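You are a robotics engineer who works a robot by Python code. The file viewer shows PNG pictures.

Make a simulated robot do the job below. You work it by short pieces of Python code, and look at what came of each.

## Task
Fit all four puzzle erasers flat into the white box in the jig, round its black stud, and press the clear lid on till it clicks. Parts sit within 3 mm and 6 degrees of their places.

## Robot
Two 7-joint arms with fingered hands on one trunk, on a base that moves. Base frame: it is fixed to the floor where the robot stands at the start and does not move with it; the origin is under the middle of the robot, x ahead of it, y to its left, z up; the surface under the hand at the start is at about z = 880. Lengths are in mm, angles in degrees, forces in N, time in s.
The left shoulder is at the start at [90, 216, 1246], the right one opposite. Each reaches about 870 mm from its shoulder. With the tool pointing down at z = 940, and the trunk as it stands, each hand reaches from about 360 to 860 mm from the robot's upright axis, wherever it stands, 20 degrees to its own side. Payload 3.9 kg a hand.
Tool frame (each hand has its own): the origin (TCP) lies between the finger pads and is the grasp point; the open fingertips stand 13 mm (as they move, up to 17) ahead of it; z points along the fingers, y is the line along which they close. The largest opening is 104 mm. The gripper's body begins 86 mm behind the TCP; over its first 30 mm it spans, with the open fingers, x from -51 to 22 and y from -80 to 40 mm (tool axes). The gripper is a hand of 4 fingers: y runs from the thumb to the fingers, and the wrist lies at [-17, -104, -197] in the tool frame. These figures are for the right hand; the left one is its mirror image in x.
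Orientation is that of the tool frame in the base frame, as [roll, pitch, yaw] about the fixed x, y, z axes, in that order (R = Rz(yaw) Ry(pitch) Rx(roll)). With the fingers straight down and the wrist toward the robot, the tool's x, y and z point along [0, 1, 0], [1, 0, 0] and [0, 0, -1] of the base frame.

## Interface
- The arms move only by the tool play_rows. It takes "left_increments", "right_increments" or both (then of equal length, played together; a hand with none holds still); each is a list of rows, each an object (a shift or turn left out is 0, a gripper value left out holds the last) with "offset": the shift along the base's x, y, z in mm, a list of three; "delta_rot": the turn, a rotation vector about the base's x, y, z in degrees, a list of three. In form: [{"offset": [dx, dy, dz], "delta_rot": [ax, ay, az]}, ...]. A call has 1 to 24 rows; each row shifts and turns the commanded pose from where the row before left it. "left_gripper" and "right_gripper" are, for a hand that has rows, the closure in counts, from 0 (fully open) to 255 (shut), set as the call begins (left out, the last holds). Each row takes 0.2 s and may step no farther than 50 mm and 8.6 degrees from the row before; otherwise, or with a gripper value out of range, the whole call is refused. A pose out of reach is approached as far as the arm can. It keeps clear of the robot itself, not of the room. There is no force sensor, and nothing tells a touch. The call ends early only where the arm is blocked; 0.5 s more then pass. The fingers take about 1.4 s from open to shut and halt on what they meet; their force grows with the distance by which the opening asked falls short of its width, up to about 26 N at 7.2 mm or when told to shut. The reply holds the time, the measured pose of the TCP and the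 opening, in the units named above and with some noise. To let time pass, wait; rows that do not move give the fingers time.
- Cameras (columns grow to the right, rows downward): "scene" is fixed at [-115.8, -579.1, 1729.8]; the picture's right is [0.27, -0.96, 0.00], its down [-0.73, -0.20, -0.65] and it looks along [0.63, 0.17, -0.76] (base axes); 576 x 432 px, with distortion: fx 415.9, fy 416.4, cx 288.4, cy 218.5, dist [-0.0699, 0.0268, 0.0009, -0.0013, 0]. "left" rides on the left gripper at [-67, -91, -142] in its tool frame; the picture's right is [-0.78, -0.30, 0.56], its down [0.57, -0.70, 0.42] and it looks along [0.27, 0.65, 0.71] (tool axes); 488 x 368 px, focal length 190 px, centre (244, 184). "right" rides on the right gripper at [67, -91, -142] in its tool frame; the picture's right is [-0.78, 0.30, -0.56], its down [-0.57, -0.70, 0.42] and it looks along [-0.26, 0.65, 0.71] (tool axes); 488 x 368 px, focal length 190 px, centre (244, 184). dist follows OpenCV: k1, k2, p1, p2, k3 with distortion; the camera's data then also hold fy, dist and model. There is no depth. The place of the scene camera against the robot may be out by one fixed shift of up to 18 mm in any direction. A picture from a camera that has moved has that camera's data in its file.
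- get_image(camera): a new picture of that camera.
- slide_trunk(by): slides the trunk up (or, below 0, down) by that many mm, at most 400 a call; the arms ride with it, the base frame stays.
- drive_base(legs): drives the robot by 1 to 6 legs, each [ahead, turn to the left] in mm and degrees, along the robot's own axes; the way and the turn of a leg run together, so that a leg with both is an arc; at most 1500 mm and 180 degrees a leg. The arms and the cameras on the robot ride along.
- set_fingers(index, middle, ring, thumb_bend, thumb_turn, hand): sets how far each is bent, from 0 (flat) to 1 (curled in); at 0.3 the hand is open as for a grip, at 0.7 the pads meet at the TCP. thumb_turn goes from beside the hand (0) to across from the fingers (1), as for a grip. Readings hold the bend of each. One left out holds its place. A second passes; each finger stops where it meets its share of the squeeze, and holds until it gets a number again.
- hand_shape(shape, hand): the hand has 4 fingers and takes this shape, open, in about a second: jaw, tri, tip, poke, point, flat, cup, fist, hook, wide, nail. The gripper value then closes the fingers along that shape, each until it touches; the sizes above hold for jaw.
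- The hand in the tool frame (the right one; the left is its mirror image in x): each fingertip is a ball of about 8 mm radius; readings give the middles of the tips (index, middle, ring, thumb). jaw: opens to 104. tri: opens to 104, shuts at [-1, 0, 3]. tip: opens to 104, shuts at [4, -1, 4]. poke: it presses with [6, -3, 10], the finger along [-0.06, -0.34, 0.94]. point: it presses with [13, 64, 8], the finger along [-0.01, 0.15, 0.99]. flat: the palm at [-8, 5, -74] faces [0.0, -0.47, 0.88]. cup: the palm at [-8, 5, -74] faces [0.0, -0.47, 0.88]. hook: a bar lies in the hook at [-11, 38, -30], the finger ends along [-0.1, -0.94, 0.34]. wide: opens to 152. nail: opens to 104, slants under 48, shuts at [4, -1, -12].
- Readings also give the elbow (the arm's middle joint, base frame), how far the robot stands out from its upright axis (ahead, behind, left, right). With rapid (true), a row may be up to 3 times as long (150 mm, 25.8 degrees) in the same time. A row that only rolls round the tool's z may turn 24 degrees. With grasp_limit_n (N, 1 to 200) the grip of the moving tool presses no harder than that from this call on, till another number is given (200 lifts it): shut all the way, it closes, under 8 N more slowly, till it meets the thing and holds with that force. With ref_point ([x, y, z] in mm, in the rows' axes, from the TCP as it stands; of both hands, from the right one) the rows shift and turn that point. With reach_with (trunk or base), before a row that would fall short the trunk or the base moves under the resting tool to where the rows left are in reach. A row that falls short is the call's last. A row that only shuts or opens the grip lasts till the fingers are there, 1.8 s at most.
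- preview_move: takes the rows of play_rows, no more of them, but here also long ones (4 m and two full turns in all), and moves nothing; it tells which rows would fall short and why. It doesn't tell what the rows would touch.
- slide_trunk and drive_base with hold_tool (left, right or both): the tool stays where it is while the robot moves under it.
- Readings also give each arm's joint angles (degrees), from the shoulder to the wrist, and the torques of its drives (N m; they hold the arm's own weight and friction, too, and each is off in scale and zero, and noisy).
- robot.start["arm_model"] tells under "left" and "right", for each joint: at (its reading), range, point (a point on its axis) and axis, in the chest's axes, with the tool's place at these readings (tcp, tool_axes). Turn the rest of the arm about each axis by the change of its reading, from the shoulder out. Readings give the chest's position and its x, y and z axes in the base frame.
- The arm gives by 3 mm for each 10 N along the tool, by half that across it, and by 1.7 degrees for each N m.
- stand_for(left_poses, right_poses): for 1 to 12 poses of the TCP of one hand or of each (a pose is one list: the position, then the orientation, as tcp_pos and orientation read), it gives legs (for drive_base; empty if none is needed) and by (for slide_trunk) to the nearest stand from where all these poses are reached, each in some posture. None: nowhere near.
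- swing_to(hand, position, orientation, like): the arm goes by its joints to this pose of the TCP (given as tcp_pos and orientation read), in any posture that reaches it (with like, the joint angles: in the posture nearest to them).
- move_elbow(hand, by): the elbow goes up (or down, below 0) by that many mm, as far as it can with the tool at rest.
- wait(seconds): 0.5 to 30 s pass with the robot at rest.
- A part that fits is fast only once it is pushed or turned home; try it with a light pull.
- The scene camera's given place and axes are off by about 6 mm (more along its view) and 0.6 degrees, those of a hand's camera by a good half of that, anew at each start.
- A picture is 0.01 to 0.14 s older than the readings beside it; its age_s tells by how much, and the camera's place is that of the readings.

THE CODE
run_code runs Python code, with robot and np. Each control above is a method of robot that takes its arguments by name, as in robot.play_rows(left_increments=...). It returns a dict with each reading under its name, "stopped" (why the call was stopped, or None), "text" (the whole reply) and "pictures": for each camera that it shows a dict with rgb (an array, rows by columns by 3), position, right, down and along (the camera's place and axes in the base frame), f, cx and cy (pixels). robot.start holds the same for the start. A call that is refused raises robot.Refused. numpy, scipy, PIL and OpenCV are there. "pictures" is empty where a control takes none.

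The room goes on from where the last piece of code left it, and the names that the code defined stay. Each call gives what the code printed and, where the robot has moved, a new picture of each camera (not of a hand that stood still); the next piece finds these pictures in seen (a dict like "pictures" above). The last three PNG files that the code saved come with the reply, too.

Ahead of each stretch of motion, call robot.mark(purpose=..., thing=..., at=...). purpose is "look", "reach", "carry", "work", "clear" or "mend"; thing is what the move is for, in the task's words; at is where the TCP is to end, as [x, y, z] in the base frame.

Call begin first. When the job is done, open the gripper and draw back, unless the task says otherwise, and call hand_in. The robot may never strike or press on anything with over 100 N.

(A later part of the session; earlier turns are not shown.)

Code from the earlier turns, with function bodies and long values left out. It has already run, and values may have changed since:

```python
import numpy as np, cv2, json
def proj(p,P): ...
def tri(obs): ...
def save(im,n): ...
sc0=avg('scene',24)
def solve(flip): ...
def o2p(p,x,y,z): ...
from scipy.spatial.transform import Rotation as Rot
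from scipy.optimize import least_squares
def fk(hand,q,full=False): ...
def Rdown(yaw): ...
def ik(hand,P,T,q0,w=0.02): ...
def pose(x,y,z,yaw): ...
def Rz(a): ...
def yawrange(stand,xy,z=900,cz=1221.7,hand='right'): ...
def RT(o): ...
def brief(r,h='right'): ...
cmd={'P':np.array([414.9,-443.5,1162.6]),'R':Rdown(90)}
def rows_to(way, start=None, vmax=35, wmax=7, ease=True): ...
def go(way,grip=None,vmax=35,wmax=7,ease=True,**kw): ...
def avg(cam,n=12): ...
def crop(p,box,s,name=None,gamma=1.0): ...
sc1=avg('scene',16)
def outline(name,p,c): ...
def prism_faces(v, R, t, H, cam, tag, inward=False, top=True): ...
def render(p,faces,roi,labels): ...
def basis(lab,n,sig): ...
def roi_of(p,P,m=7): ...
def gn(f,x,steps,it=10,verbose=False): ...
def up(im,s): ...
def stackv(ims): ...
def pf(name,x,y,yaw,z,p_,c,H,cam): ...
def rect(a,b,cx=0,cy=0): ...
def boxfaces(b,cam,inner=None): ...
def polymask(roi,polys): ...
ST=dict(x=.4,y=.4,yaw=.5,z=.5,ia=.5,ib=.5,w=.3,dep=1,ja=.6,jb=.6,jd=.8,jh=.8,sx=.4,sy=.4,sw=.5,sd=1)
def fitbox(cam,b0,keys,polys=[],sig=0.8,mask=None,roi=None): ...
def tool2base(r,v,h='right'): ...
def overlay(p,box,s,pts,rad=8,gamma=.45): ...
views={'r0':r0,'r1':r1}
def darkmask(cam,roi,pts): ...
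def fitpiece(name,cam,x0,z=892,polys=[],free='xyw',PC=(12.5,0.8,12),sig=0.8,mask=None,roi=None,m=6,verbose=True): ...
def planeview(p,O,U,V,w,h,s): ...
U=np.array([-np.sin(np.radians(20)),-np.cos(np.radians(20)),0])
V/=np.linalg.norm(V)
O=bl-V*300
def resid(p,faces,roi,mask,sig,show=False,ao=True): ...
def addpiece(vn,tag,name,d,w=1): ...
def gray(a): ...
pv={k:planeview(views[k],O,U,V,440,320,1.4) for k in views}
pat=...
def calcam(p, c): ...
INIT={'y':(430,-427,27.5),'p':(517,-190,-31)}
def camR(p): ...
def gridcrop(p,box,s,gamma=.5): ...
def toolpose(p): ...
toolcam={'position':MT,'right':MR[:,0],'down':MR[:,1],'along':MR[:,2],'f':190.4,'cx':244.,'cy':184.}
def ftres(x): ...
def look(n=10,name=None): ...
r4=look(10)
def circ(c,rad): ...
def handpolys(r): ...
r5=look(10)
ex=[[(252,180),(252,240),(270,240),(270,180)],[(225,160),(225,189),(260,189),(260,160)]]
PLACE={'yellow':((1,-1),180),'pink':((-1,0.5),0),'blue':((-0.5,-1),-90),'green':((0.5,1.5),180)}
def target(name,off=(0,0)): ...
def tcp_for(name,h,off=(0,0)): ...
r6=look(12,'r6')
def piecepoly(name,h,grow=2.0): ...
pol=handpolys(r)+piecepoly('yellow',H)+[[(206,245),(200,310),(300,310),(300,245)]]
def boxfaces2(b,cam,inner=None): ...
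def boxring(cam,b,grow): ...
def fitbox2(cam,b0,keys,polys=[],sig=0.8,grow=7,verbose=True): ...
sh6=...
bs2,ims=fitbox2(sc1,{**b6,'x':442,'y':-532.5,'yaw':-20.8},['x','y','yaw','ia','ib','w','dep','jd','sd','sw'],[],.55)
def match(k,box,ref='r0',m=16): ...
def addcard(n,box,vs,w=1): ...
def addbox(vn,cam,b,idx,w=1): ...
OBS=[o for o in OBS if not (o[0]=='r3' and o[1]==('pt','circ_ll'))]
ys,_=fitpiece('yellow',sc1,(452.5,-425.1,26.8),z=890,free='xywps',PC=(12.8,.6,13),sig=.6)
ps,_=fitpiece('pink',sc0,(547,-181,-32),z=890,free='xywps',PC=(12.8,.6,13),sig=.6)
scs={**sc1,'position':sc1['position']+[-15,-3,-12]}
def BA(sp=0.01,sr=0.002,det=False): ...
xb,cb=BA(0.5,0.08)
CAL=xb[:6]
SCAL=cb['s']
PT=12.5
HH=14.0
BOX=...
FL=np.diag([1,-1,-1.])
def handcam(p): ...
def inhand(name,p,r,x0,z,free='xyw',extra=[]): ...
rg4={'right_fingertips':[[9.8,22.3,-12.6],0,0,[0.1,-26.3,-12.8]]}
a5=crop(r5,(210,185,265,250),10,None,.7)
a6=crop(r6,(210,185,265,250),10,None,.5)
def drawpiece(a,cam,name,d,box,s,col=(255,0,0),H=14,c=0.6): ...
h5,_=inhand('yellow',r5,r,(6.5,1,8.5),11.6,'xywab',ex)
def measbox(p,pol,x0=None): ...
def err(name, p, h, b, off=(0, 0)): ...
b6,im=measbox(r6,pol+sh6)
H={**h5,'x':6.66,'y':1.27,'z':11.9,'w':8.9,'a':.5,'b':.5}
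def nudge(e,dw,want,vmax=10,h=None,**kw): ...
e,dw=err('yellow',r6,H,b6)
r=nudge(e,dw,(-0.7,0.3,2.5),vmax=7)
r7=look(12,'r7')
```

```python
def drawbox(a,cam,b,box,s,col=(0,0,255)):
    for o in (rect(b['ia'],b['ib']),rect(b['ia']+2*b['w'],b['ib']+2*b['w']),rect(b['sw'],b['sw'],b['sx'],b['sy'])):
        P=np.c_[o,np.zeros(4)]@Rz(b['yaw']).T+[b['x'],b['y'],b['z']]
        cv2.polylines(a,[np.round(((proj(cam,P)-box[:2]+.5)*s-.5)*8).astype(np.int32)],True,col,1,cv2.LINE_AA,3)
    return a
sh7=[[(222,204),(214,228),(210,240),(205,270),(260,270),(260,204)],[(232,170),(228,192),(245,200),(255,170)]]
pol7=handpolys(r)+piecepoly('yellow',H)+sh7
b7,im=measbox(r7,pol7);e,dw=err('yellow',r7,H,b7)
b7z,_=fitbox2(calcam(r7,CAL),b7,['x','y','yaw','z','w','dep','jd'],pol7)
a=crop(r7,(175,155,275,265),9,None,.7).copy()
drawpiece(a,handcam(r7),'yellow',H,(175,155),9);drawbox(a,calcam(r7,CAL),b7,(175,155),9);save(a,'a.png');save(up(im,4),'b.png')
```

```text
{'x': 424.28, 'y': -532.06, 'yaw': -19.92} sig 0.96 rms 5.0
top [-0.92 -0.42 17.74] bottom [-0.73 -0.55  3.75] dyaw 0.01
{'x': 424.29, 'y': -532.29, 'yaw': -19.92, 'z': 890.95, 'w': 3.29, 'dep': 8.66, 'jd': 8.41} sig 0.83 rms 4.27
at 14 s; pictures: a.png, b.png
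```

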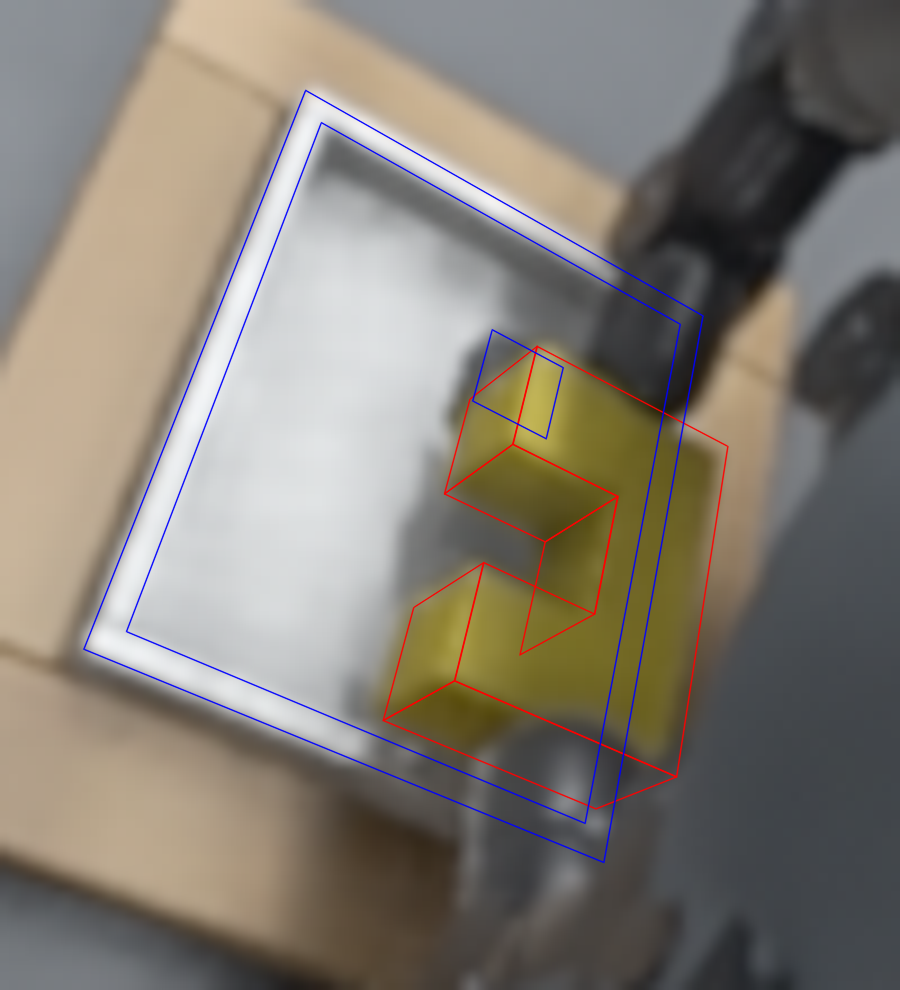

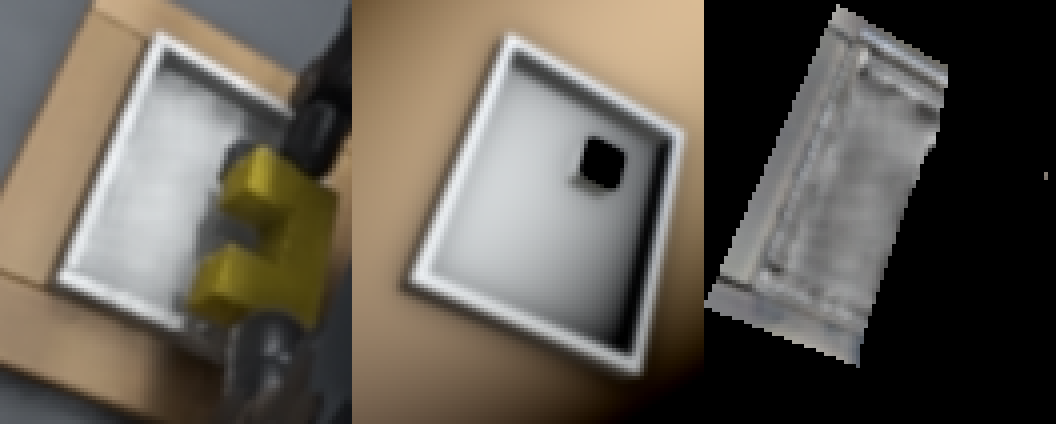

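```python
Bx=Rz(BOX['yaw'])
P0=cmd['P'].copy()
r=go([(P0+Bx@[0,0.7,-2],cmd['R']),(P0+Bx@[0,0.7,-6],cmd['R']),(P0+Bx@[0.9,0.5,-8.0],cmd['R'])],vmax=2.2,ease=False)
r8=look(12,'r8')
def fusez(p):
    P,T=toolpose(p);z=0.3*P[2]+0.7*(cmd['P'][2]+0.15);return {**p,'position':p['position']+[0,0,z-P[2]]}
BOX.update(w=3.3,ia=50.5,ib=63.0,dep=8.4,jd=8)
r8f=fusez(r8);b8,im=measbox(r8f,pol7,dict(x=424,y=-532.5));e,dw=err('yellow',r8f,H,b8)
a=crop(r8,(175,150,275,260),9,None,.7).copy()
drawpiece(a,handcam(r8),'yellow',H,(175,150),9);drawbox(a,calcam(r8f,CAL),b8,(175,150),9);save(a,'a.png')
```

```text
t 14.7 stopped None pos [437.2, -549.8, 887.6] ori [-180.0, 0.3, 151.3] open 31.6 tips [[9.4, 22.2, -11.7], [-11.4, -2.0, -56.6], [-29.7, -5.5, -62.3], [0.9, -25.9, -13.7]] elbow [85.3, -495.1, 1127.6] q [-4.2, 70.2, 8.2, 80.6, 105.8, -80.8, -77.0] chest [-0.1, -0.2, 1221.2]
tool [ 436.29 -550.99  887.58] [179.98   0.3  151.19] cmd [ 437.02 -549.94  887.37]
{'x': 423.26, 'y': -533.0, 'yaw': -19.67} sig 0.79 rms 6.94
top [-1.01 -0.25  9.2 ] bottom [-0.82 -0.38 -4.8 ] dyaw -0.23
at 15 s; pictures: scene, right, a.png
```

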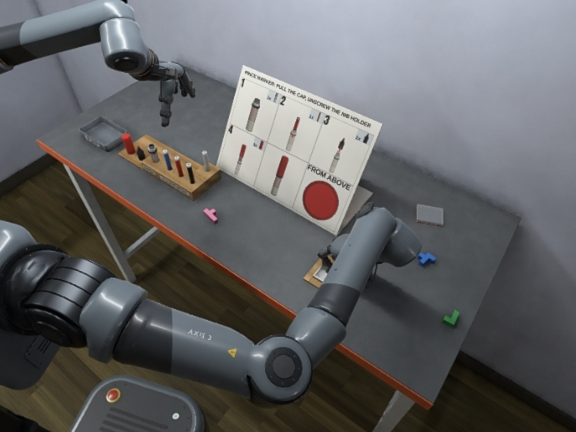

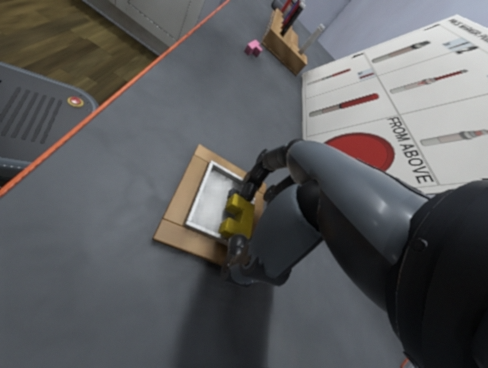

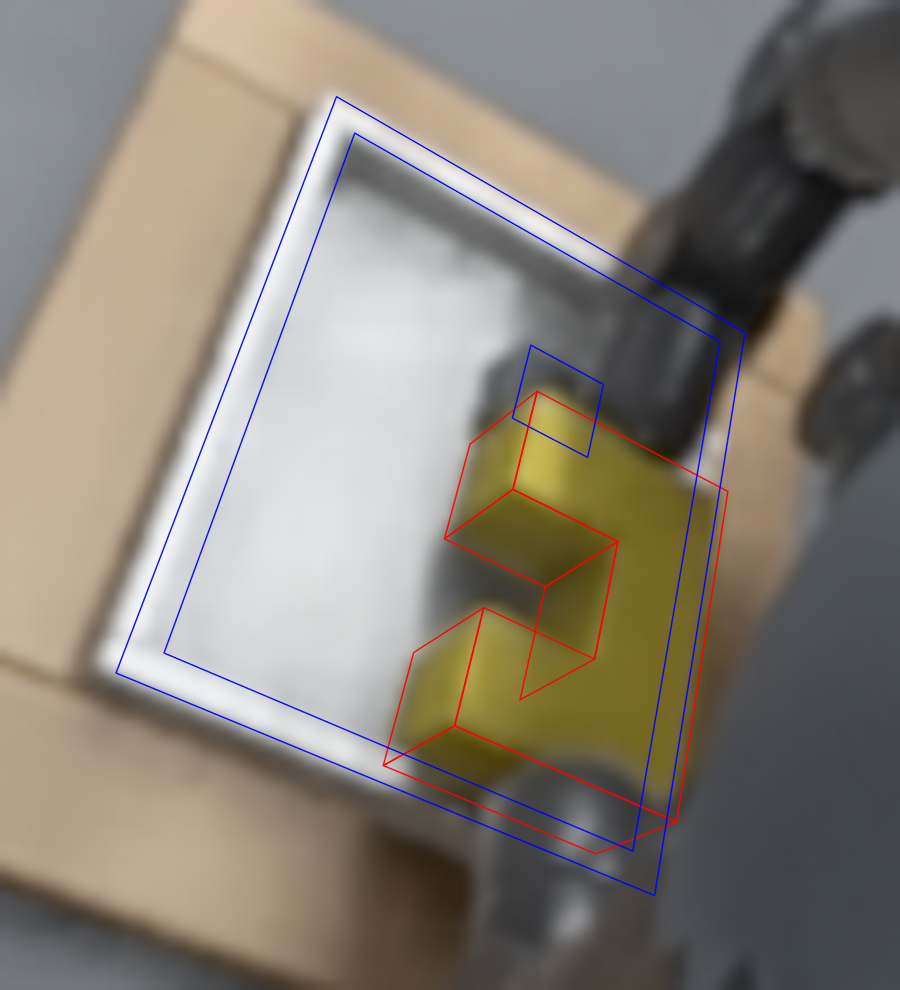

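```python
def measbox(p,pol,x0=None,keys=['x','y','yaw']):
    cam=calcam(p,CAL);b0={**BOX,**(x0 or {})}
    ring=boxring(cam,b0,7);roi=(int(ring[:,0].min()),int(ring[:,1].min()),int(ring[:,0].max())+1,int(ring[:,1].max())+1)
    mask=polymask(roi,pol)&~polymask(roi,[ring]);best=None
    for dx in np.arange(-2,2.1,1):
        for dy in np.arange(-2,2.1,1):
            b={**b0,'x':b0['x']+dx,'y':b0['y']+dy};e=np.mean(resid(cam,[q for q in boxfaces(b,cam) if not q[0].startswith('jig')],roi,mask,.85)**2)
            if best is None or e<best[0]:best=(e,b)
    return fitbox2(cam,best[1],keys,pol)
b8,im=measbox(r8f,pol7);e,dw=err('yellow',r8f,H,b8)
robot.mark(purpose='clear',thing='yellow eraser',at=[float(v) for v in cmd['P']])
r=robot.play_rows(right_increments=[{'offset':[0,0,0]}],right_gripper=150);brief(r)
r9=look(10)
crop(r9,(175,150,275,260),9,'a.png',.7)
```

```text
{'x': 421.7, 'y': -532.73, 'yaw': -19.96} sig 0.85 rms 3.79
top [0.61 0.09 9.2 ] bottom [ 0.8  -0.04 -4.8 ] dyaw 0.05
t 15.9 stopped None pos [436.9, -550.1, 887.9] ori [-180.0, 0.3, 151.3] open 43.5 tips [[10.5, 28.3, -12.7], [-11.4, -2.0, -56.6], [-29.7, -5.5, -62.3], [1.0, -30.8, -13.4]] elbow [83.6, -496.0, 1129.5] q [-4.2, 70.3, 8.3, 80.6, 105.8, -80.8, -77.0] chest [-0.3, -0.2, 1221.2]
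tool [ 435.93 -551.28  887.82] [179.96   0.31 151.19] cmd [ 437.02 -549.94  887.37]
at 16 s; pictures: scene, right, a.png
```

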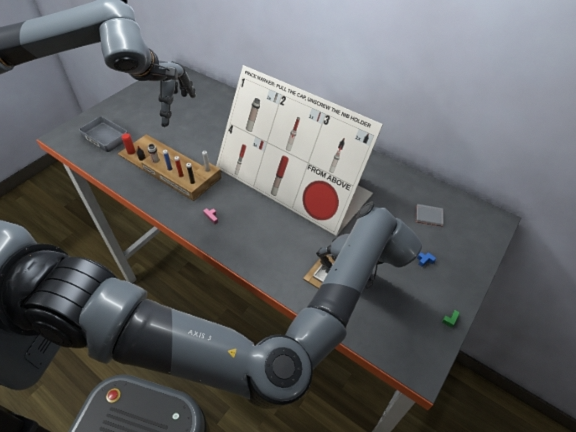

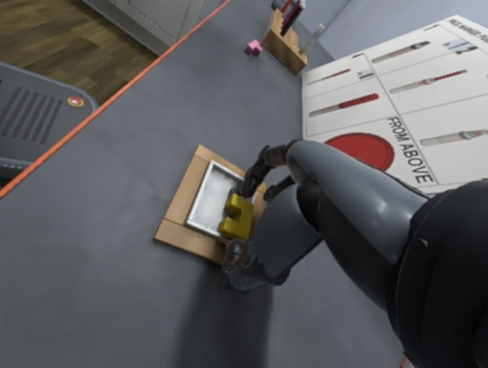

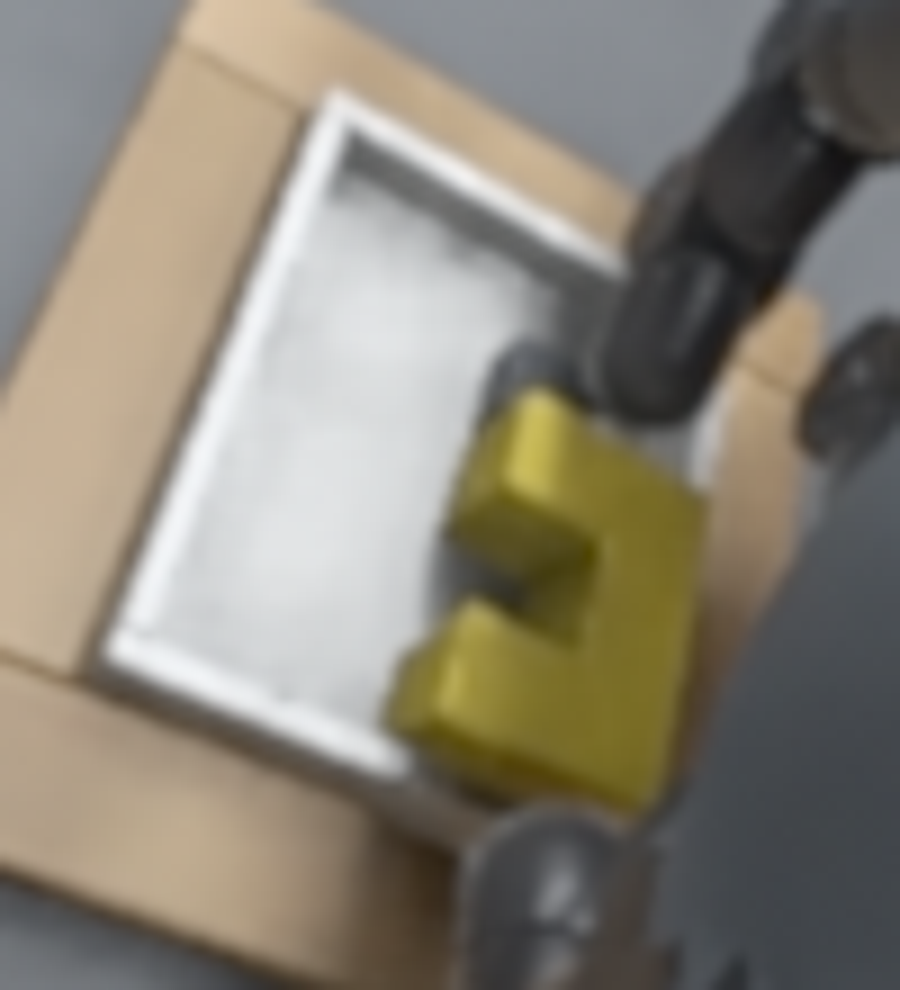

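```python
r9f=fusez(r9);b9,im=measbox(r9f,pol7,dict(x=421.5,y=-533))
c,w=target('yellow');c=c+[b9['x']-BOX['x'],b9['y']-BOX['y']]
yp=[[(205,225),(205,260),(260,260),(248,241),(218,229)],[(215,180),(215,203),(226,203),(236,191),(256,203),(256,240),(290,240),(290,180)]]
d,im=fitpiece('yellow',calcam(r9f,CAL),(*c,w),z=896.5,polys=handpolys(r)+yp,free='xywzab',PC=(12.5,.6,14),m=4)
print((Rz(-b9['yaw'])@np.r_[np.array([d['x'],d['y']])-c,0]).round(2));save(up(im,6),'b.png')
def pregrasp(c,yaw,gl,psi,mid):
    g=np.r_[c,0]+Rz(yaw)@[gl[0],gl[1],0];return (g-Rdown(psi)@[mid[0],mid[1],0])[:2]
xy=pregrasp((517.05,-191.3),-31.45,(0,5),47.5,(4.5,-1.6));print(xy)
way=[(cmd['P']+[0,0,25],cmd['R']),((450,-480,935),Rdown(125)),((495,-270,935),Rdown(60)),((*xy,915),Rdown(47.5))]
print(robot.preview_move(right_increments=rows_to(way+[((*xy,883),Rdown(47.5))],wmax=8))['text'])
robot.mark(purpose='reach',thing='pink eraser',at=[float(xy[0]),float(xy[1]),883.5])
r=go(way,grip=165,wmax=8)
r10=look(12,'r10')
crop(r10,(180,160,290,290),7,'a.png',.7)
```

```text
{'x': 421.94, 'y': -532.23, 'yaw': -19.86} sig 0.88 rms 3.93
yellow {'x': 428.03, 'y': -549.08, 'w': 156.68, 'z': 899.56, 'a': 5.88, 'b': 6.92} rms 7.84
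[-1.02 -1.25  0.  ]
[ 517.79825929 -191.43321332]
every row is in reach
right fingertips at the last pose, as now bent (base frame): [[544.0, -203.0, 895.0], [508.0, -198.0, 939.0], [493.0, -210.0, 946.0], [495.0, -170.0, 896.0]]
t 19.6 stopped None pos [517.3, -190.4, 915.3] ori [180.0, 0.0, 47.5] open 37.1 tips [[9.4, 24.4, -11.3], [-11.5, -3.7, -46.7], [-30.6, -7.1, -54.4], [0.8, -26.7, -13.0]] elbow [209.6, -391.7, 1026.7] q [24.7, 41.8, -44.9, 121.0, 10.2, -108.0, 94.3] chest [0.3, -0.3, 1220.0]
tool [ 517.76 -191.6   913.92] [179.94   0.1   47.58] cmd [ 517.8  -191.43  915.  ]
at 20 s; pictures: scene, right, b.png, a.png
```

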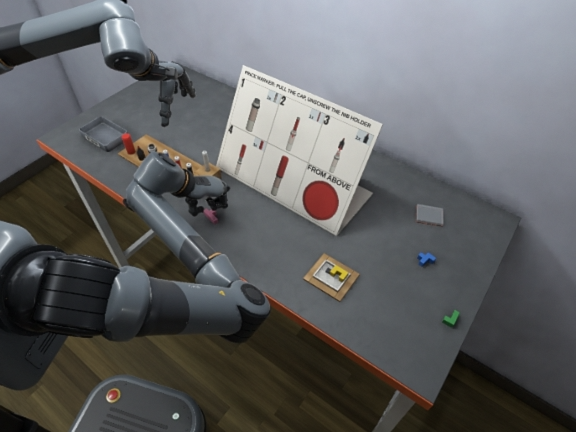

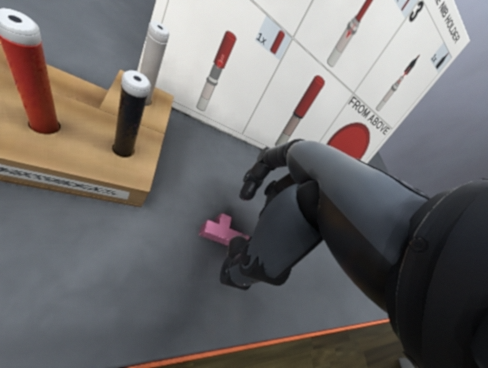

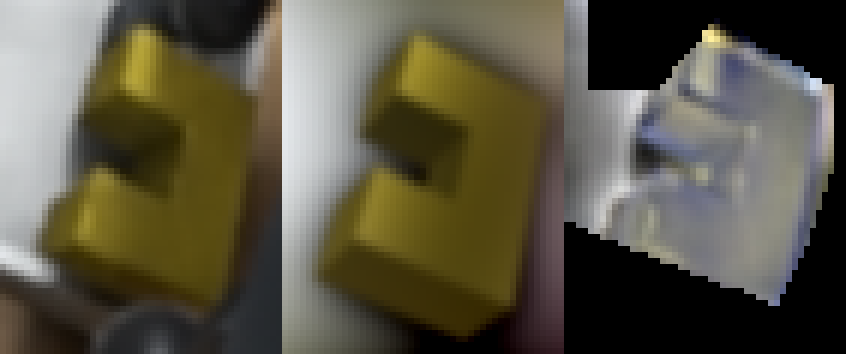

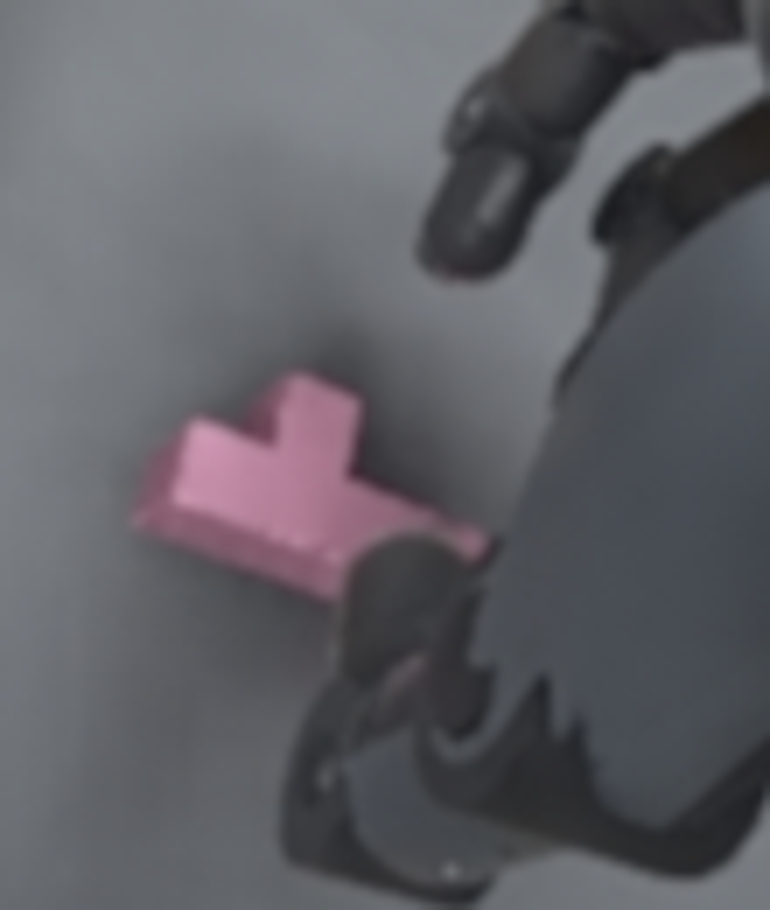

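```python
def scenefaces(cam,b,pcs):
    F=[]
    for n,d in sorted(pcs.items(),key=lambda kv:-np.hypot(kv[1]['x']-cam['position'][0],kv[1]['y']-cam['position'][1])):
        F+=prism_faces(outline(n,12.5,.6),Rot.from_euler('xyz',[d.get('a',0),d.get('b',0),d['w']],degrees=True).as_matrix(),np.array([d['x'],d['y'],d['z']]),14,np.asarray(cam['position']),n)
    base=boxfaces(b,cam,[f for f in F if not f[0].endswith('top')])
    # the part of the sides that stands over the rim, and the tops
    up_=[]
    for n,d in sorted(pcs.items(),key=lambda kv:-np.hypot(kv[1]['x']-cam['position'][0],kv[1]['y']-cam['position'][1])):
        up_+=prism_faces(outline(n,12.5,.6),Rot.from_euler('xyz',[d.get('a',0),d.get('b',0),d['w']],degrees=True).as_matrix(),np.array([d['x'],d['y'],d['z']]),max(d['z']-b['z'],.1),np.asarray(cam['position']),n)
    return base+[f for f in up_ if not f[0].endswith('top')]+[f for f in up_ if f[0].endswith('top')]
def placed(n,b,v):
    (a_,b_),w=PLACE[n];c=Rz(b['yaw'])@[a_*PT+v[0],b_*PT+v[1],0]+[b['x'],b['y'],0]
    return dict(x=c[0],y=c[1],w=b['yaw']+w+v[2],z=b['z']+v[3],a=v[4] if len(v)>4 else 0,b=v[5] if len(v)>5 else 0)
def fitall(cam,b0,ST0,free,polys=[],sig=.6,grow=8,boxfree=True):
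    # ST0: name -> [dx,dy,dyaw,top over rim,(a,b)], free: name -> indices
    ring=boxring(cam,b0,grow);roi=(int(ring[:,0].min()),int(ring[:,1].min())-2,int(ring[:,0].max())+1,int(ring[:,1].max())+1)
    mask=polymask(roi,polys)&~polymask(roi,[ring]);idx=[(n,i) for n in free for i in free[n]]
    def mk(v):
        b={**b0,'x':v[0],'y':v[1],'yaw':v[2]} if boxfree else b0;s={n:list(ST0[n])+[0]*(6-len(ST0[n])) for n in ST0}
        for (n,i),q in zip(idx,v[3:]):s[n][i]=q
        return b,s
    def F(v):
        b,s=mk(v);return [q for q in scenefaces(cam,b,{n:placed(n,b,s[n]) for n in s}) if not q[0].startswith('jig')]
    v0=[b0['x'],b0['y'],b0['yaw']]+[(list(ST0[n])+[0,0])[i] for n,i in idx]
    v,e=gn(lambda v:resid(cam,F(v),roi,mask,sig),v0,[.35,.35,.5]+[[.35,.35,.8,.6,2,2][i] for n,i in idx],12)
    b,s=mk(v);print('box',np.round([b['x'],b['y'],b['yaw']],2),{n:np.round(s[n],2).tolist() for n in s},'rms',round(e,2))
    return b,s,resid(cam,F(v),roi,mask,sig,True)
sc3=avg('scene',20);scc=calcam(sc3,SCAL)
b,s,im=fitall(scc,BOX,{'yellow':[0.5,0,0,6]},{'yellow':[0,1,2]})
b,s,im=fitall(scc,b,s,{'yellow':[0,1,2,3]})
b,s,im2=fitall(scc,b,s,{'yellow':[0,1,2,3,4,5]})
save(stackv([up(im,8),crop(sc3,(305,250,360,300),12,None,.8)]),'a.png')
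r10f=fusez(r10)
pk,im=fitpiece('pink',calcam(r10f,CAL),(517,-191.3,-31.45),z=894,polys=handpolys(r),PC=(12.5,.5,14));save(up(im,5),'b.png')
print(pregrasp((pk['x'],pk['y']),-31.45,(0,5),47.5,(4.6,-1.6)))
```

```text
box [ 424.21 -532.69  -19.92] {'yellow': [0.26, 0.08, -1.8, 6.0, 0.0, 0.0]} rms 5.07
box [ 424.21 -532.69  -19.92] {'yellow': [0.26, 0.08, -1.8, 6.0, 0.0, 0.0]} rms 5.06
box [ 424.17 -532.63  -19.95] {'yellow': [0.53, 0.19, -2.49, 5.8, 2.04, 0.81]} rms 5.06
pink {'x': 518.37, 'y': -191.36, 'w': -31.45} rms 2.72
[ 519.04769002 -191.565943  ]
at 20 s; pictures: a.png, b.png
```

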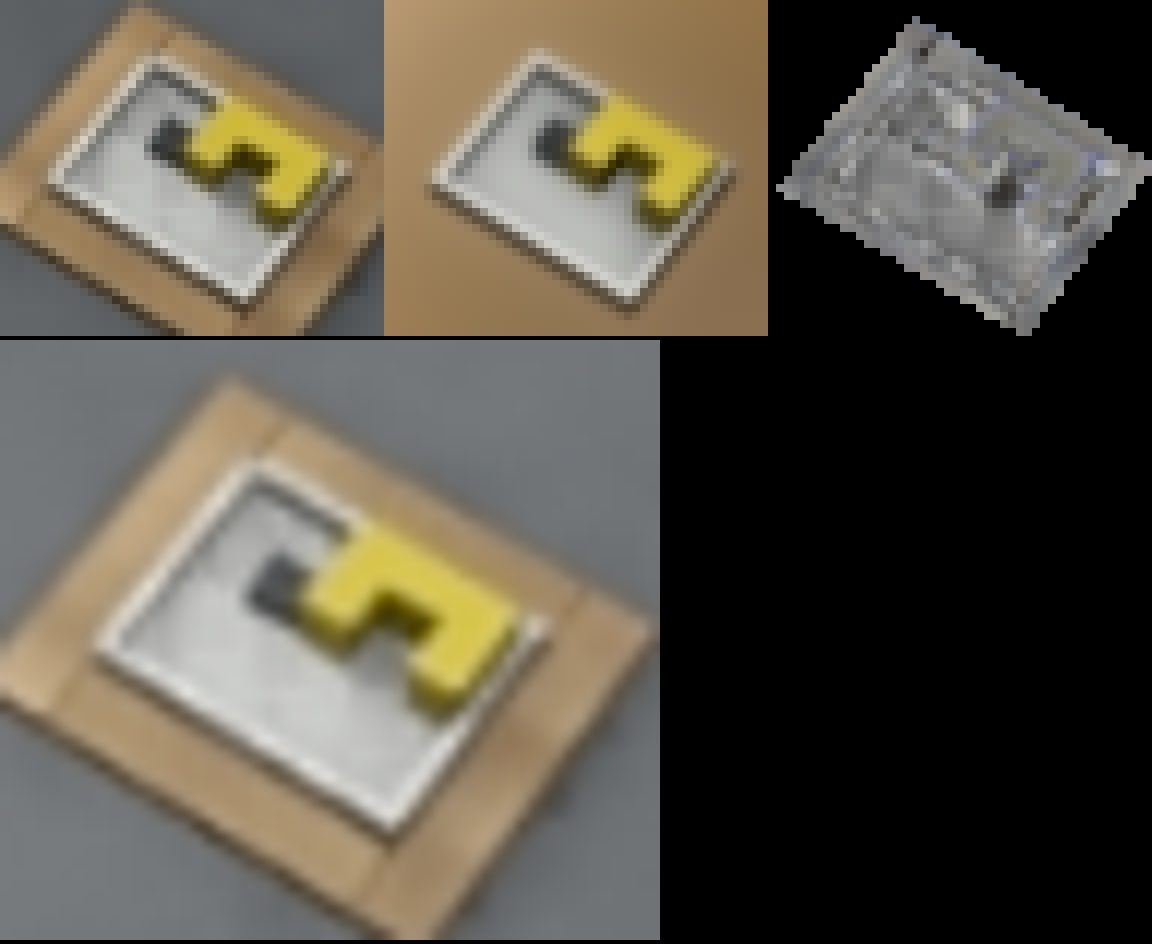

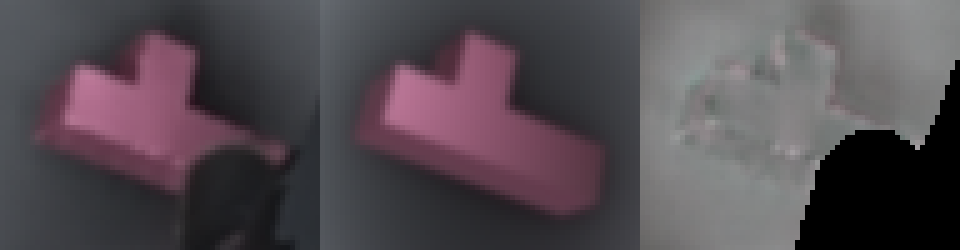

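```python
r=go([(np.array([cmd['P'][0]+1.0,cmd['P'][1],883.2]),cmd['R'])],vmax=12)
r11=look(8,'r11')
h11,im=inhand('pink',r11,r,(0,-4,-79),894-883.2)
r=robot.play_rows(right_increments=[{'offset':[0,0,0]}],right_gripper=255,grasp_limit_n=5);brief(r)
r12=look(10);rd12=r
h12,im2=inhand('pink',r12,r,(h11['x'],h11['y'],h11['w']),894-883.2)
save(stackv([up(im,5),up(im2,5)]),'b.png');crop(r12,(200,170,290,270),9,'a.png',.7)
```

```text
t 20.9 stopped None pos [519.2, -193.0, 882.7] ori [-180.0, 0.0, 47.7] open 37.1 tips [[9.4, 24.4, -11.3], [-11.5, -3.7, -46.7], [-30.6, -7.1, -54.4], [0.8, -26.7, -13.0]] elbow [202.3, -390.9, 1023.6] q [22.8, 42.0, -47.4, 117.8, 8.2, -103.1, 95.8] chest [-0.4, 0.3, 1222.5]
tool [ 519.31 -194.    883.4 ] [179.99  -0.01  47.61] cmd [ 518.8  -191.43  883.2 ]
pink {'x': -2.07, 'y': -5.7, 'w': -76.86} rms 7.37
t 22.4 stopped None pos [519.5, -192.6, 883.1] ori [-179.9, 0.0, 47.7] open 19.7 tips [[9.3, 16.1, -12.2], [-11.3, -2.0, -51.0], [-30.6, -6.5, -58.1], [1.3, -19.9, -13.5]] elbow [202.5, -392.6, 1024.3] q [22.9, 42.0, -47.3, 117.9, 8.2, -103.1, 95.8] chest [-0.4, 0.5, 1222.5]
tool [ 519.56 -193.55  883.89] [179.97  -0.04  47.64] cmd [ 518.8  -191.43  883.2 ]
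pink {'x': -2.72, 'y': -6.42, 'w': -75.85} rms 6.93
at 22 s; pictures: scene, right, b.png, a.png
```

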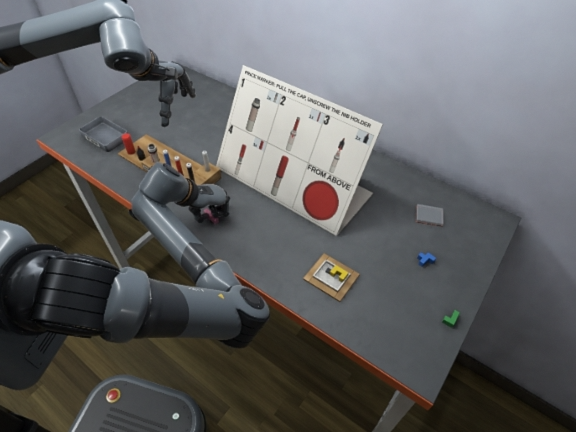

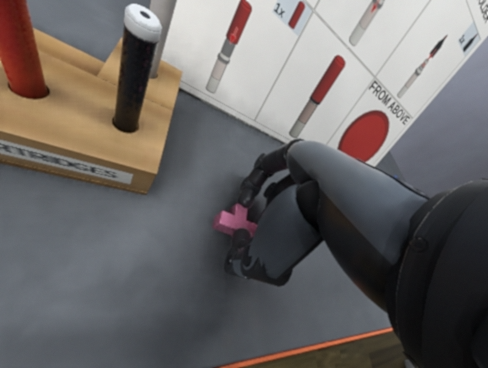

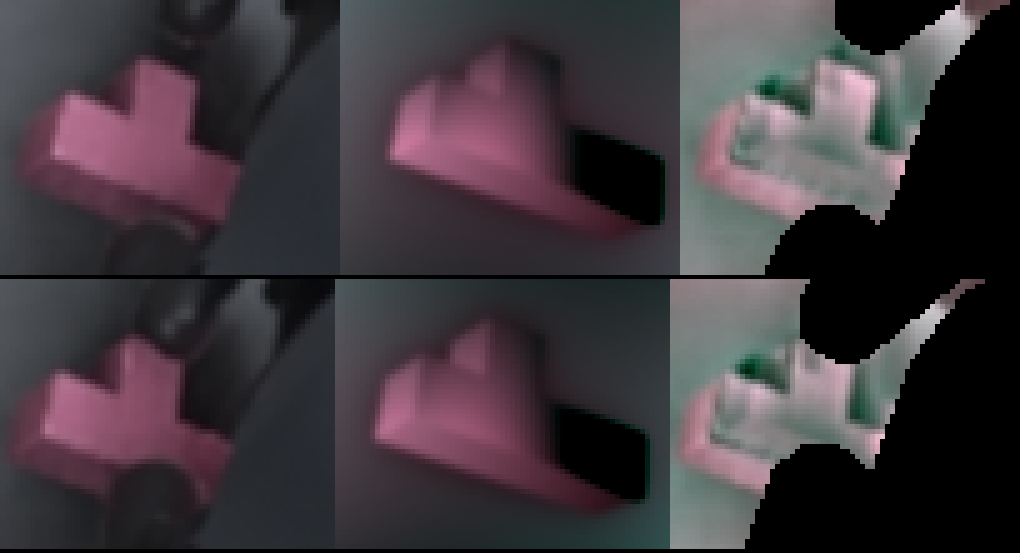

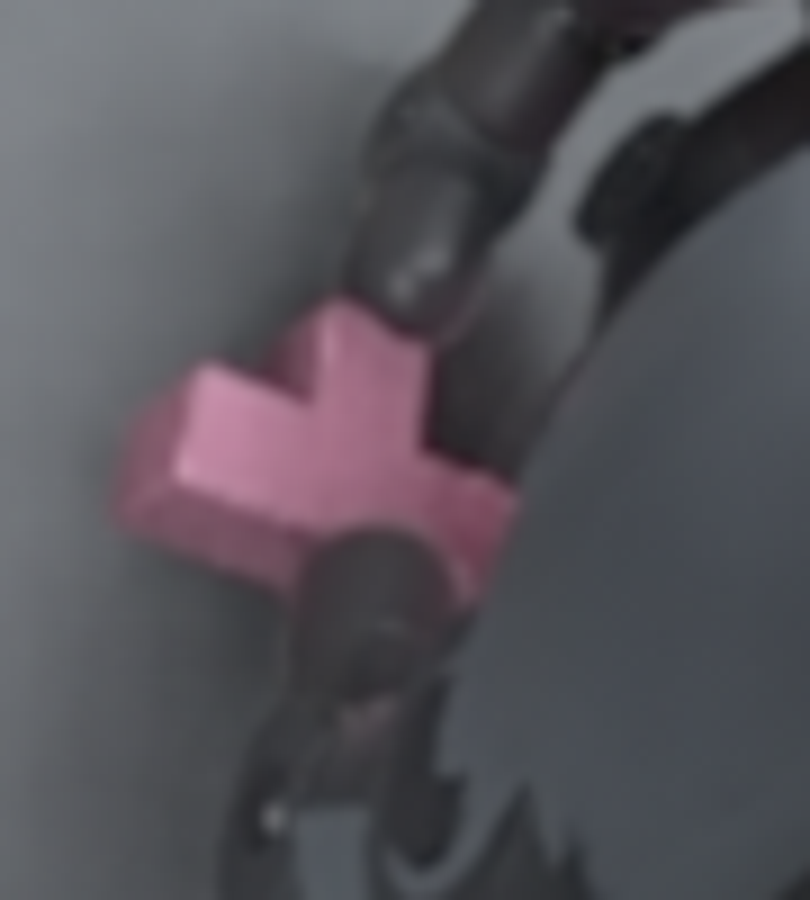

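```python
def inhand(name,p,r,x0,z,free='xyw',extra=[],search=3):
    cam=handcam(p);pol=handpolys(r)+extra
    if search:
        F=lambda x,y:prism_faces(outline(name,12.5,.5),Rz(x0[2]),np.array([x,y,z]),14,cam['position'],name)
        roi=roi_of(cam,np.vstack([f[1] for f in F(*x0[:2])]),8);mask=polymask(roi,pol)
        sc=[(np.mean(resid(cam,F(x0[0]+dx,x0[1]+dy),roi,mask,.85)**2),dx,dy) for dx in np.arange(-search,search+.1,1) for dy in np.arange(-search,search+.1,1)]
        _,dx,dy=min(sc);x0=(x0[0]+dx,x0[1]+dy,x0[2])
    return fitpiece(name,cam,x0,z=z,polys=pol,free=free,PC=(12.5,0.5,14))
h12,im=inhand('pink',r12,rd12,(1,2,-79),10.7)
robot.mark(purpose='carry',thing='pink eraser',at=[412,-526,889])
r=go([(cmd['P']+[0,0,32],cmd['R'])],vmax=8,ease=False)
r13=look(12);rd13=r
h13,im2=inhand('pink',r13,r,(h12['x'],h12['y'],h12['w']),10.5,search=1)
h13b,_=inhand('pink',r13,r,(h13['x'],h13['y'],h13['w']),10.5,'xywab',search=0)
h12b,_=inhand('pink',r12,rd12,(h12['x'],h12['y'],h12['w']),10.7,'xywab',search=0)
save(stackv([up(im,5),up(im2,5)]),'b.png')
save(np.hstack([drawpiece(crop(p,(205,190,275,255),9,None,.7).copy(),handcam(p),'pink',h12,(205,190),9) for p in (r12,r13)]),'a.png')
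```

```text
pink {'x': 1.08, 'y': 1.02, 'w': -77.72} rms 3.07
t 23.6 stopped None pos [519.2, -190.0, 914.9] ori [-179.9, -0.1, 47.7] open 18.8 tips [[9.6, 14.6, -12.4], [-10.7, -2.5, -55.3], [-30.5, -5.0, -61.9], [0.3, -19.1, -13.5]] elbow [209.5, -387.2, 1027.6] q [24.5, 41.8, -44.8, 120.7, 10.0, -107.4, 94.0] chest [-0.3, 0.5, 1222.5]
tool [ 518.64 -191.31  914.56] [-179.99   -0.11   47.56] cmd [ 518.8  -191.43  915.2 ]
pink {'x': 1.13, 'y': 1.42, 'w': -76.92} rms 4.22
pink {'x': 1.16, 'y': 2.06, 'w': -77.94, 'a': 1.08, 'b': 4.93} rms 4.72
pink {'x': 0.95, 'y': 0.74, 'w': -77.87, 'a': -2.05, 'b': 2.03} rms 3.01
at 24 s; pictures: scene, right, b.png, a.png
```

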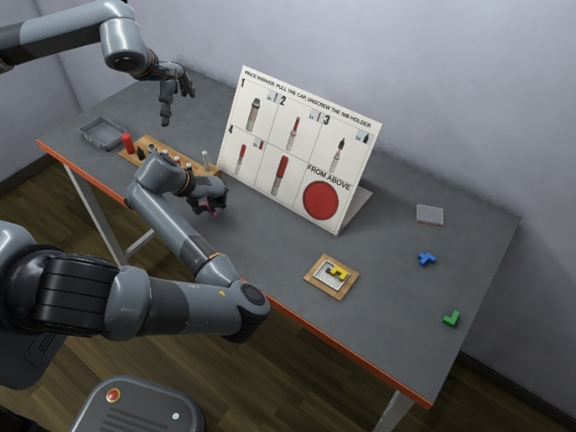

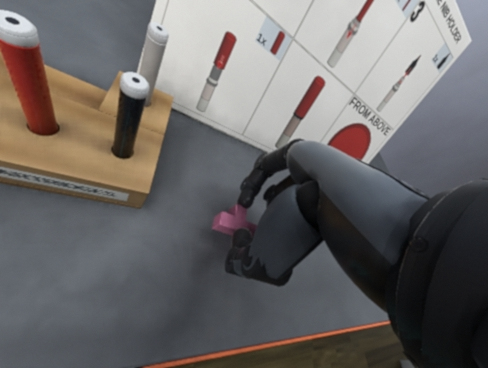

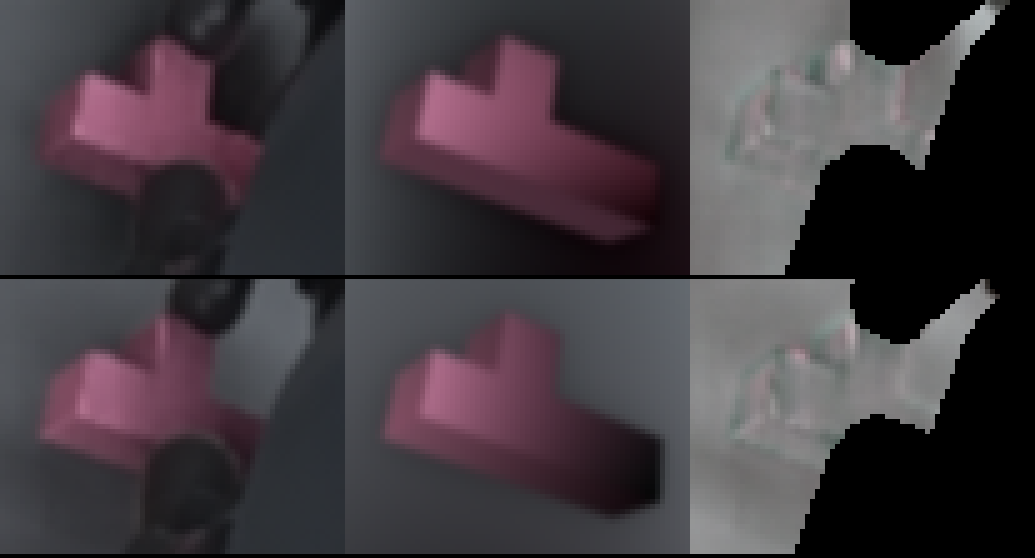

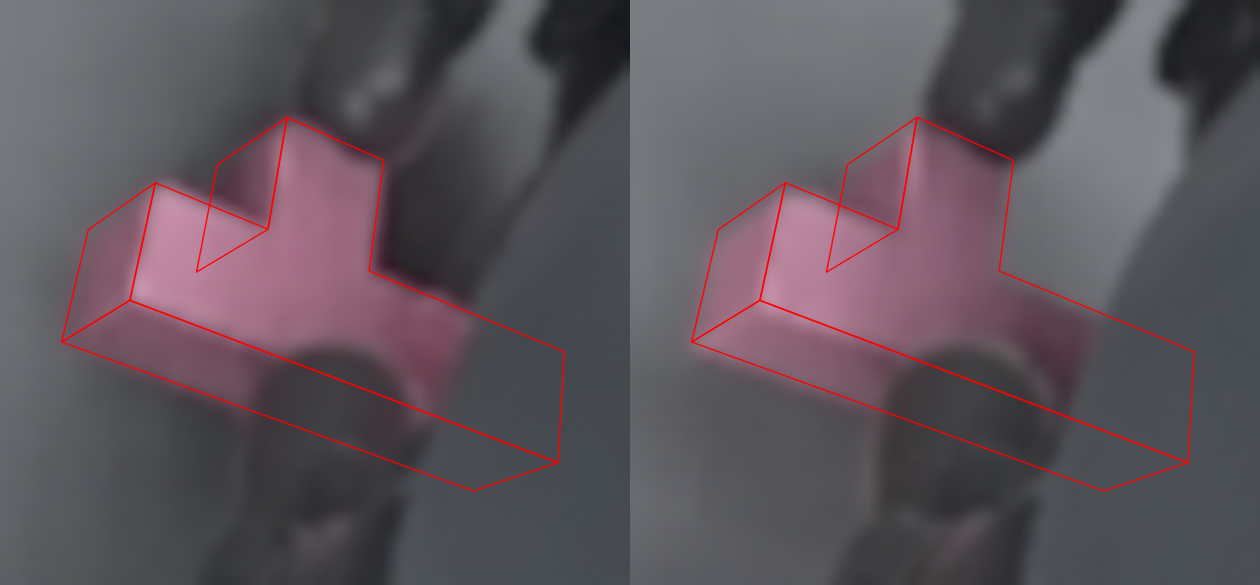

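```python
BOX.update(x=423.0,y=-532.8)
H=dict(x=1.0,y=1.0,w=-77.5,z=10.0,a=0,b=0)
xy,psi=tcp_for('pink',H,(0,-0.3));print(xy,psi)
r=go([((490,-290,935),Rdown(50)),((xy[0]+8,xy[1]+30,925),Rdown(psi)),((*xy,906),Rdown(psi))])
r14=look(12,'r14');rd14=r
crop(r14,(190,160,290,280),8,'a.png',.7)
```

```text
[ 413.58903206 -524.3208362 ] 57.54
t 26.6 stopped None pos [413.5, -526.5, 906.7] ori [179.8, 0.1, 57.4] open 18.8 tips [[9.6, 14.6, -12.4], [-10.7, -2.5, -55.3], [-30.5, -5.0, -61.9], [0.3, -19.1, -13.5]] elbow [-33.2, -480.1, 1129.8] q [-36.7, 64.1, 15.2, 122.8, 32.8, -58.5, 55.7] chest [0.5, 0.7, 1224.2]
tool [ 413.74 -526.4   906.75] [179.8    0.19  57.36] cmd [ 413.59 -524.32  906.  ]
at 27 s; pictures: scene, right, a.png
```

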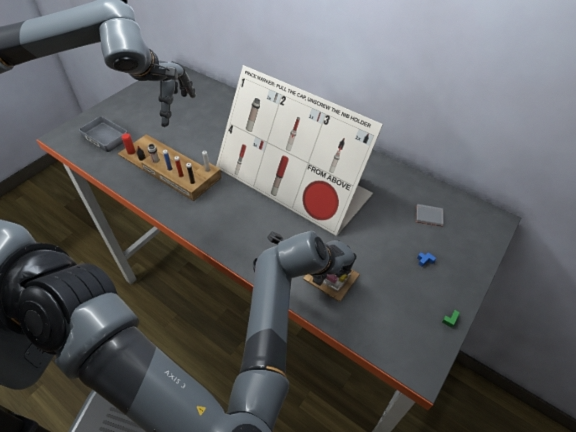

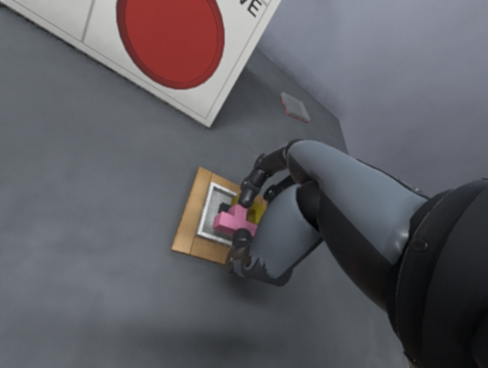

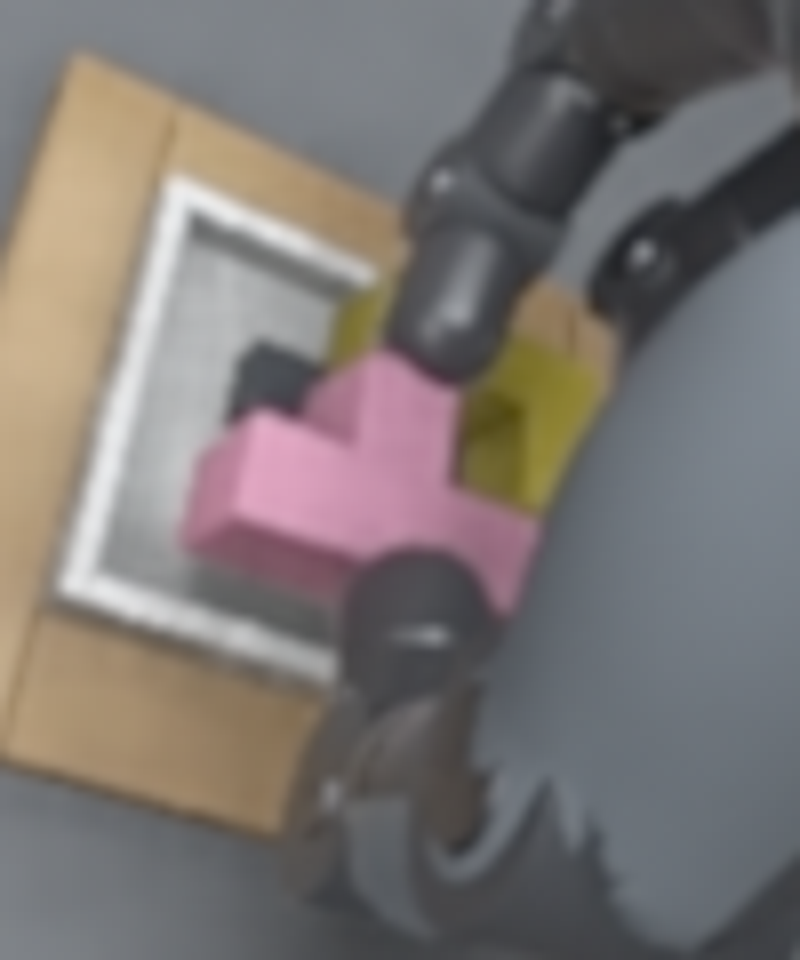

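```python
def heldfaces(name,p,h,cam):
    P,T=toolpose(p);Rm=Rot.from_euler('xyz',[h.get('a',0),h.get('b',0),h['w']],degrees=True).as_matrix()
    return prism_faces(outline(name,12.5,h.get('c',.5)),T@FL@Rm,P+T@FL@np.array([h['x'],h['y'],h['z']]),14,np.asarray(cam['position']),'h'+name)
def fitjoint(name,p,r,h0,b0,st0,hfree='xyw',bfree=('x','y','yaw'),sfree={},extra=[],search=True,sig=.82):
    cam=calcam(p,CAL);ring=boxring(cam,b0,7)
    allp=np.vstack([ring,proj(cam,np.vstack([f[1] for f in heldfaces(name,p,h0,cam)]))]) if name else ring
    roi=(int(allp[:,0].min()),int(allp[:,1].min())-2,min(int(allp[:,0].max())+1,275),int(allp[:,1].max())+1)
    mask=polymask(roi,handpolys(r)+extra)&~polymask(roi,[ring]+(piecepoly(name,h0,1.0) if name else []))
    idx=[(n,i) for n in sfree for i in sfree[n]];nb,nh=len(bfree),len(hfree)
    def mk(v):
        s={n:list(st0[n])+[0]*(6-len(st0[n])) for n in st0}
        for (n,i),q in zip(idx,v[nb+nh:]):s[n][i]=q
        return {**b0,**dict(zip(bfree,v))},{**h0,**dict(zip(hfree,v[nb:]))},s
    def F(v):
        b,h,s=mk(v);return [q for q in scenefaces(cam,b,{n:placed(n,b,s[n]) for n in s}) if not q[0].startswith('jig')]+(heldfaces(name,p,h,cam) if name else [])
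    f=lambda v:resid(cam,F(v),roi,mask,sig)
    v0=np.array([b0[k] for k in bfree]+[h0.get(k,0) for k in hfree]+[(list(st0[n])+[0,0])[i] for n,i in idx],float)
    if search:
        c=[(np.mean(f(v0+np.r_[dx,dy,np.zeros(len(v0)-2)])**2),dx,dy) for dx in(-2,-1,0,1,2) for dy in(-2,-1,0,1,2)]
        _,dx,dy=min(c);v0[0]+=dx;v0[1]+=dy
    hs=dict(x=.3,y=.3,w=.8,z=1,a=2,b=2,c=.3)
    v,e=gn(f,v0,[ST[k] for k in bfree]+[hs[k] for k in hfree]+[[.35,.35,.8,.6,2,2][i] for n,i in idx],10)
    b,h,s=mk(v);print('box',{k:round(float(b[k]),2) for k in bfree},'held',{k:round(float(h[k]),2) for k in hfree},{n:np.round(s[n],2).tolist() for n in sfree},'rms',round(e,2))
    return b,h,s,resid(cam,F(v),roi,mask,sig,True)
def fusez(p,r=None):
    P,T=toolpose(p);z=0.4*P[2]+0.3*r['right_tcp_pos'][2]+0.3*(cmd['P'][2]+0.15);return {**p,'position':p['position']+[0,0,z-P[2]]}
STATE={'yellow':[0.4,0,-1,6]}
f14=fusez(r14,r)
MID=[[(262,190),(264,200),(280,200),(280,180)]]
b,h,s,im=fitjoint('pink',f14,r,H,BOX,STATE,'xyw',extra=MID);err('pink',f14,h,b)
b2,h2,s2,im2=fitjoint('pink',f14,r,h,b,STATE,'xywab',('x','y','yaw','z'),{'yellow':[0,1,2]},extra=MID,search=False);err('pink',f14,h2,b2)
save(stackv([up(im,5),up(im2,5)]),'b.png')
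save(np.hstack([drawpiece(crop(r14,(205,190,275,255),9,None,.9).copy(),handcam(r14),'pink',q,(205,190),9) for q in (h12,h2)]),'a.png')
```

```text
box {'x': 424.04, 'y': -532.23, 'yaw': -19.95} held {'x': 0.61, 'y': 0.95, 'w': -76.82} {} rms 4.48
top [ 0.01 -3.45 26.35] bottom [ 0.04 -3.5  12.35] dyaw 0.49
box {'x': 423.77, 'y': -531.74, 'yaw': -19.9, 'z': 891.09} held {'x': 0.54, 'y': 0.76, 'w': -77.12, 'a': -2.33, 'b': 3.7} {'yellow': [-0.31, -1.83, 0.79, 6.0, 0.0, 0.0]} rms 3.93
top [ 0.6  -3.92 25.46] bottom [-0.26 -4.55 11.5 ] dyaw 0.13
at 27 s; pictures: b.png, a.png
```

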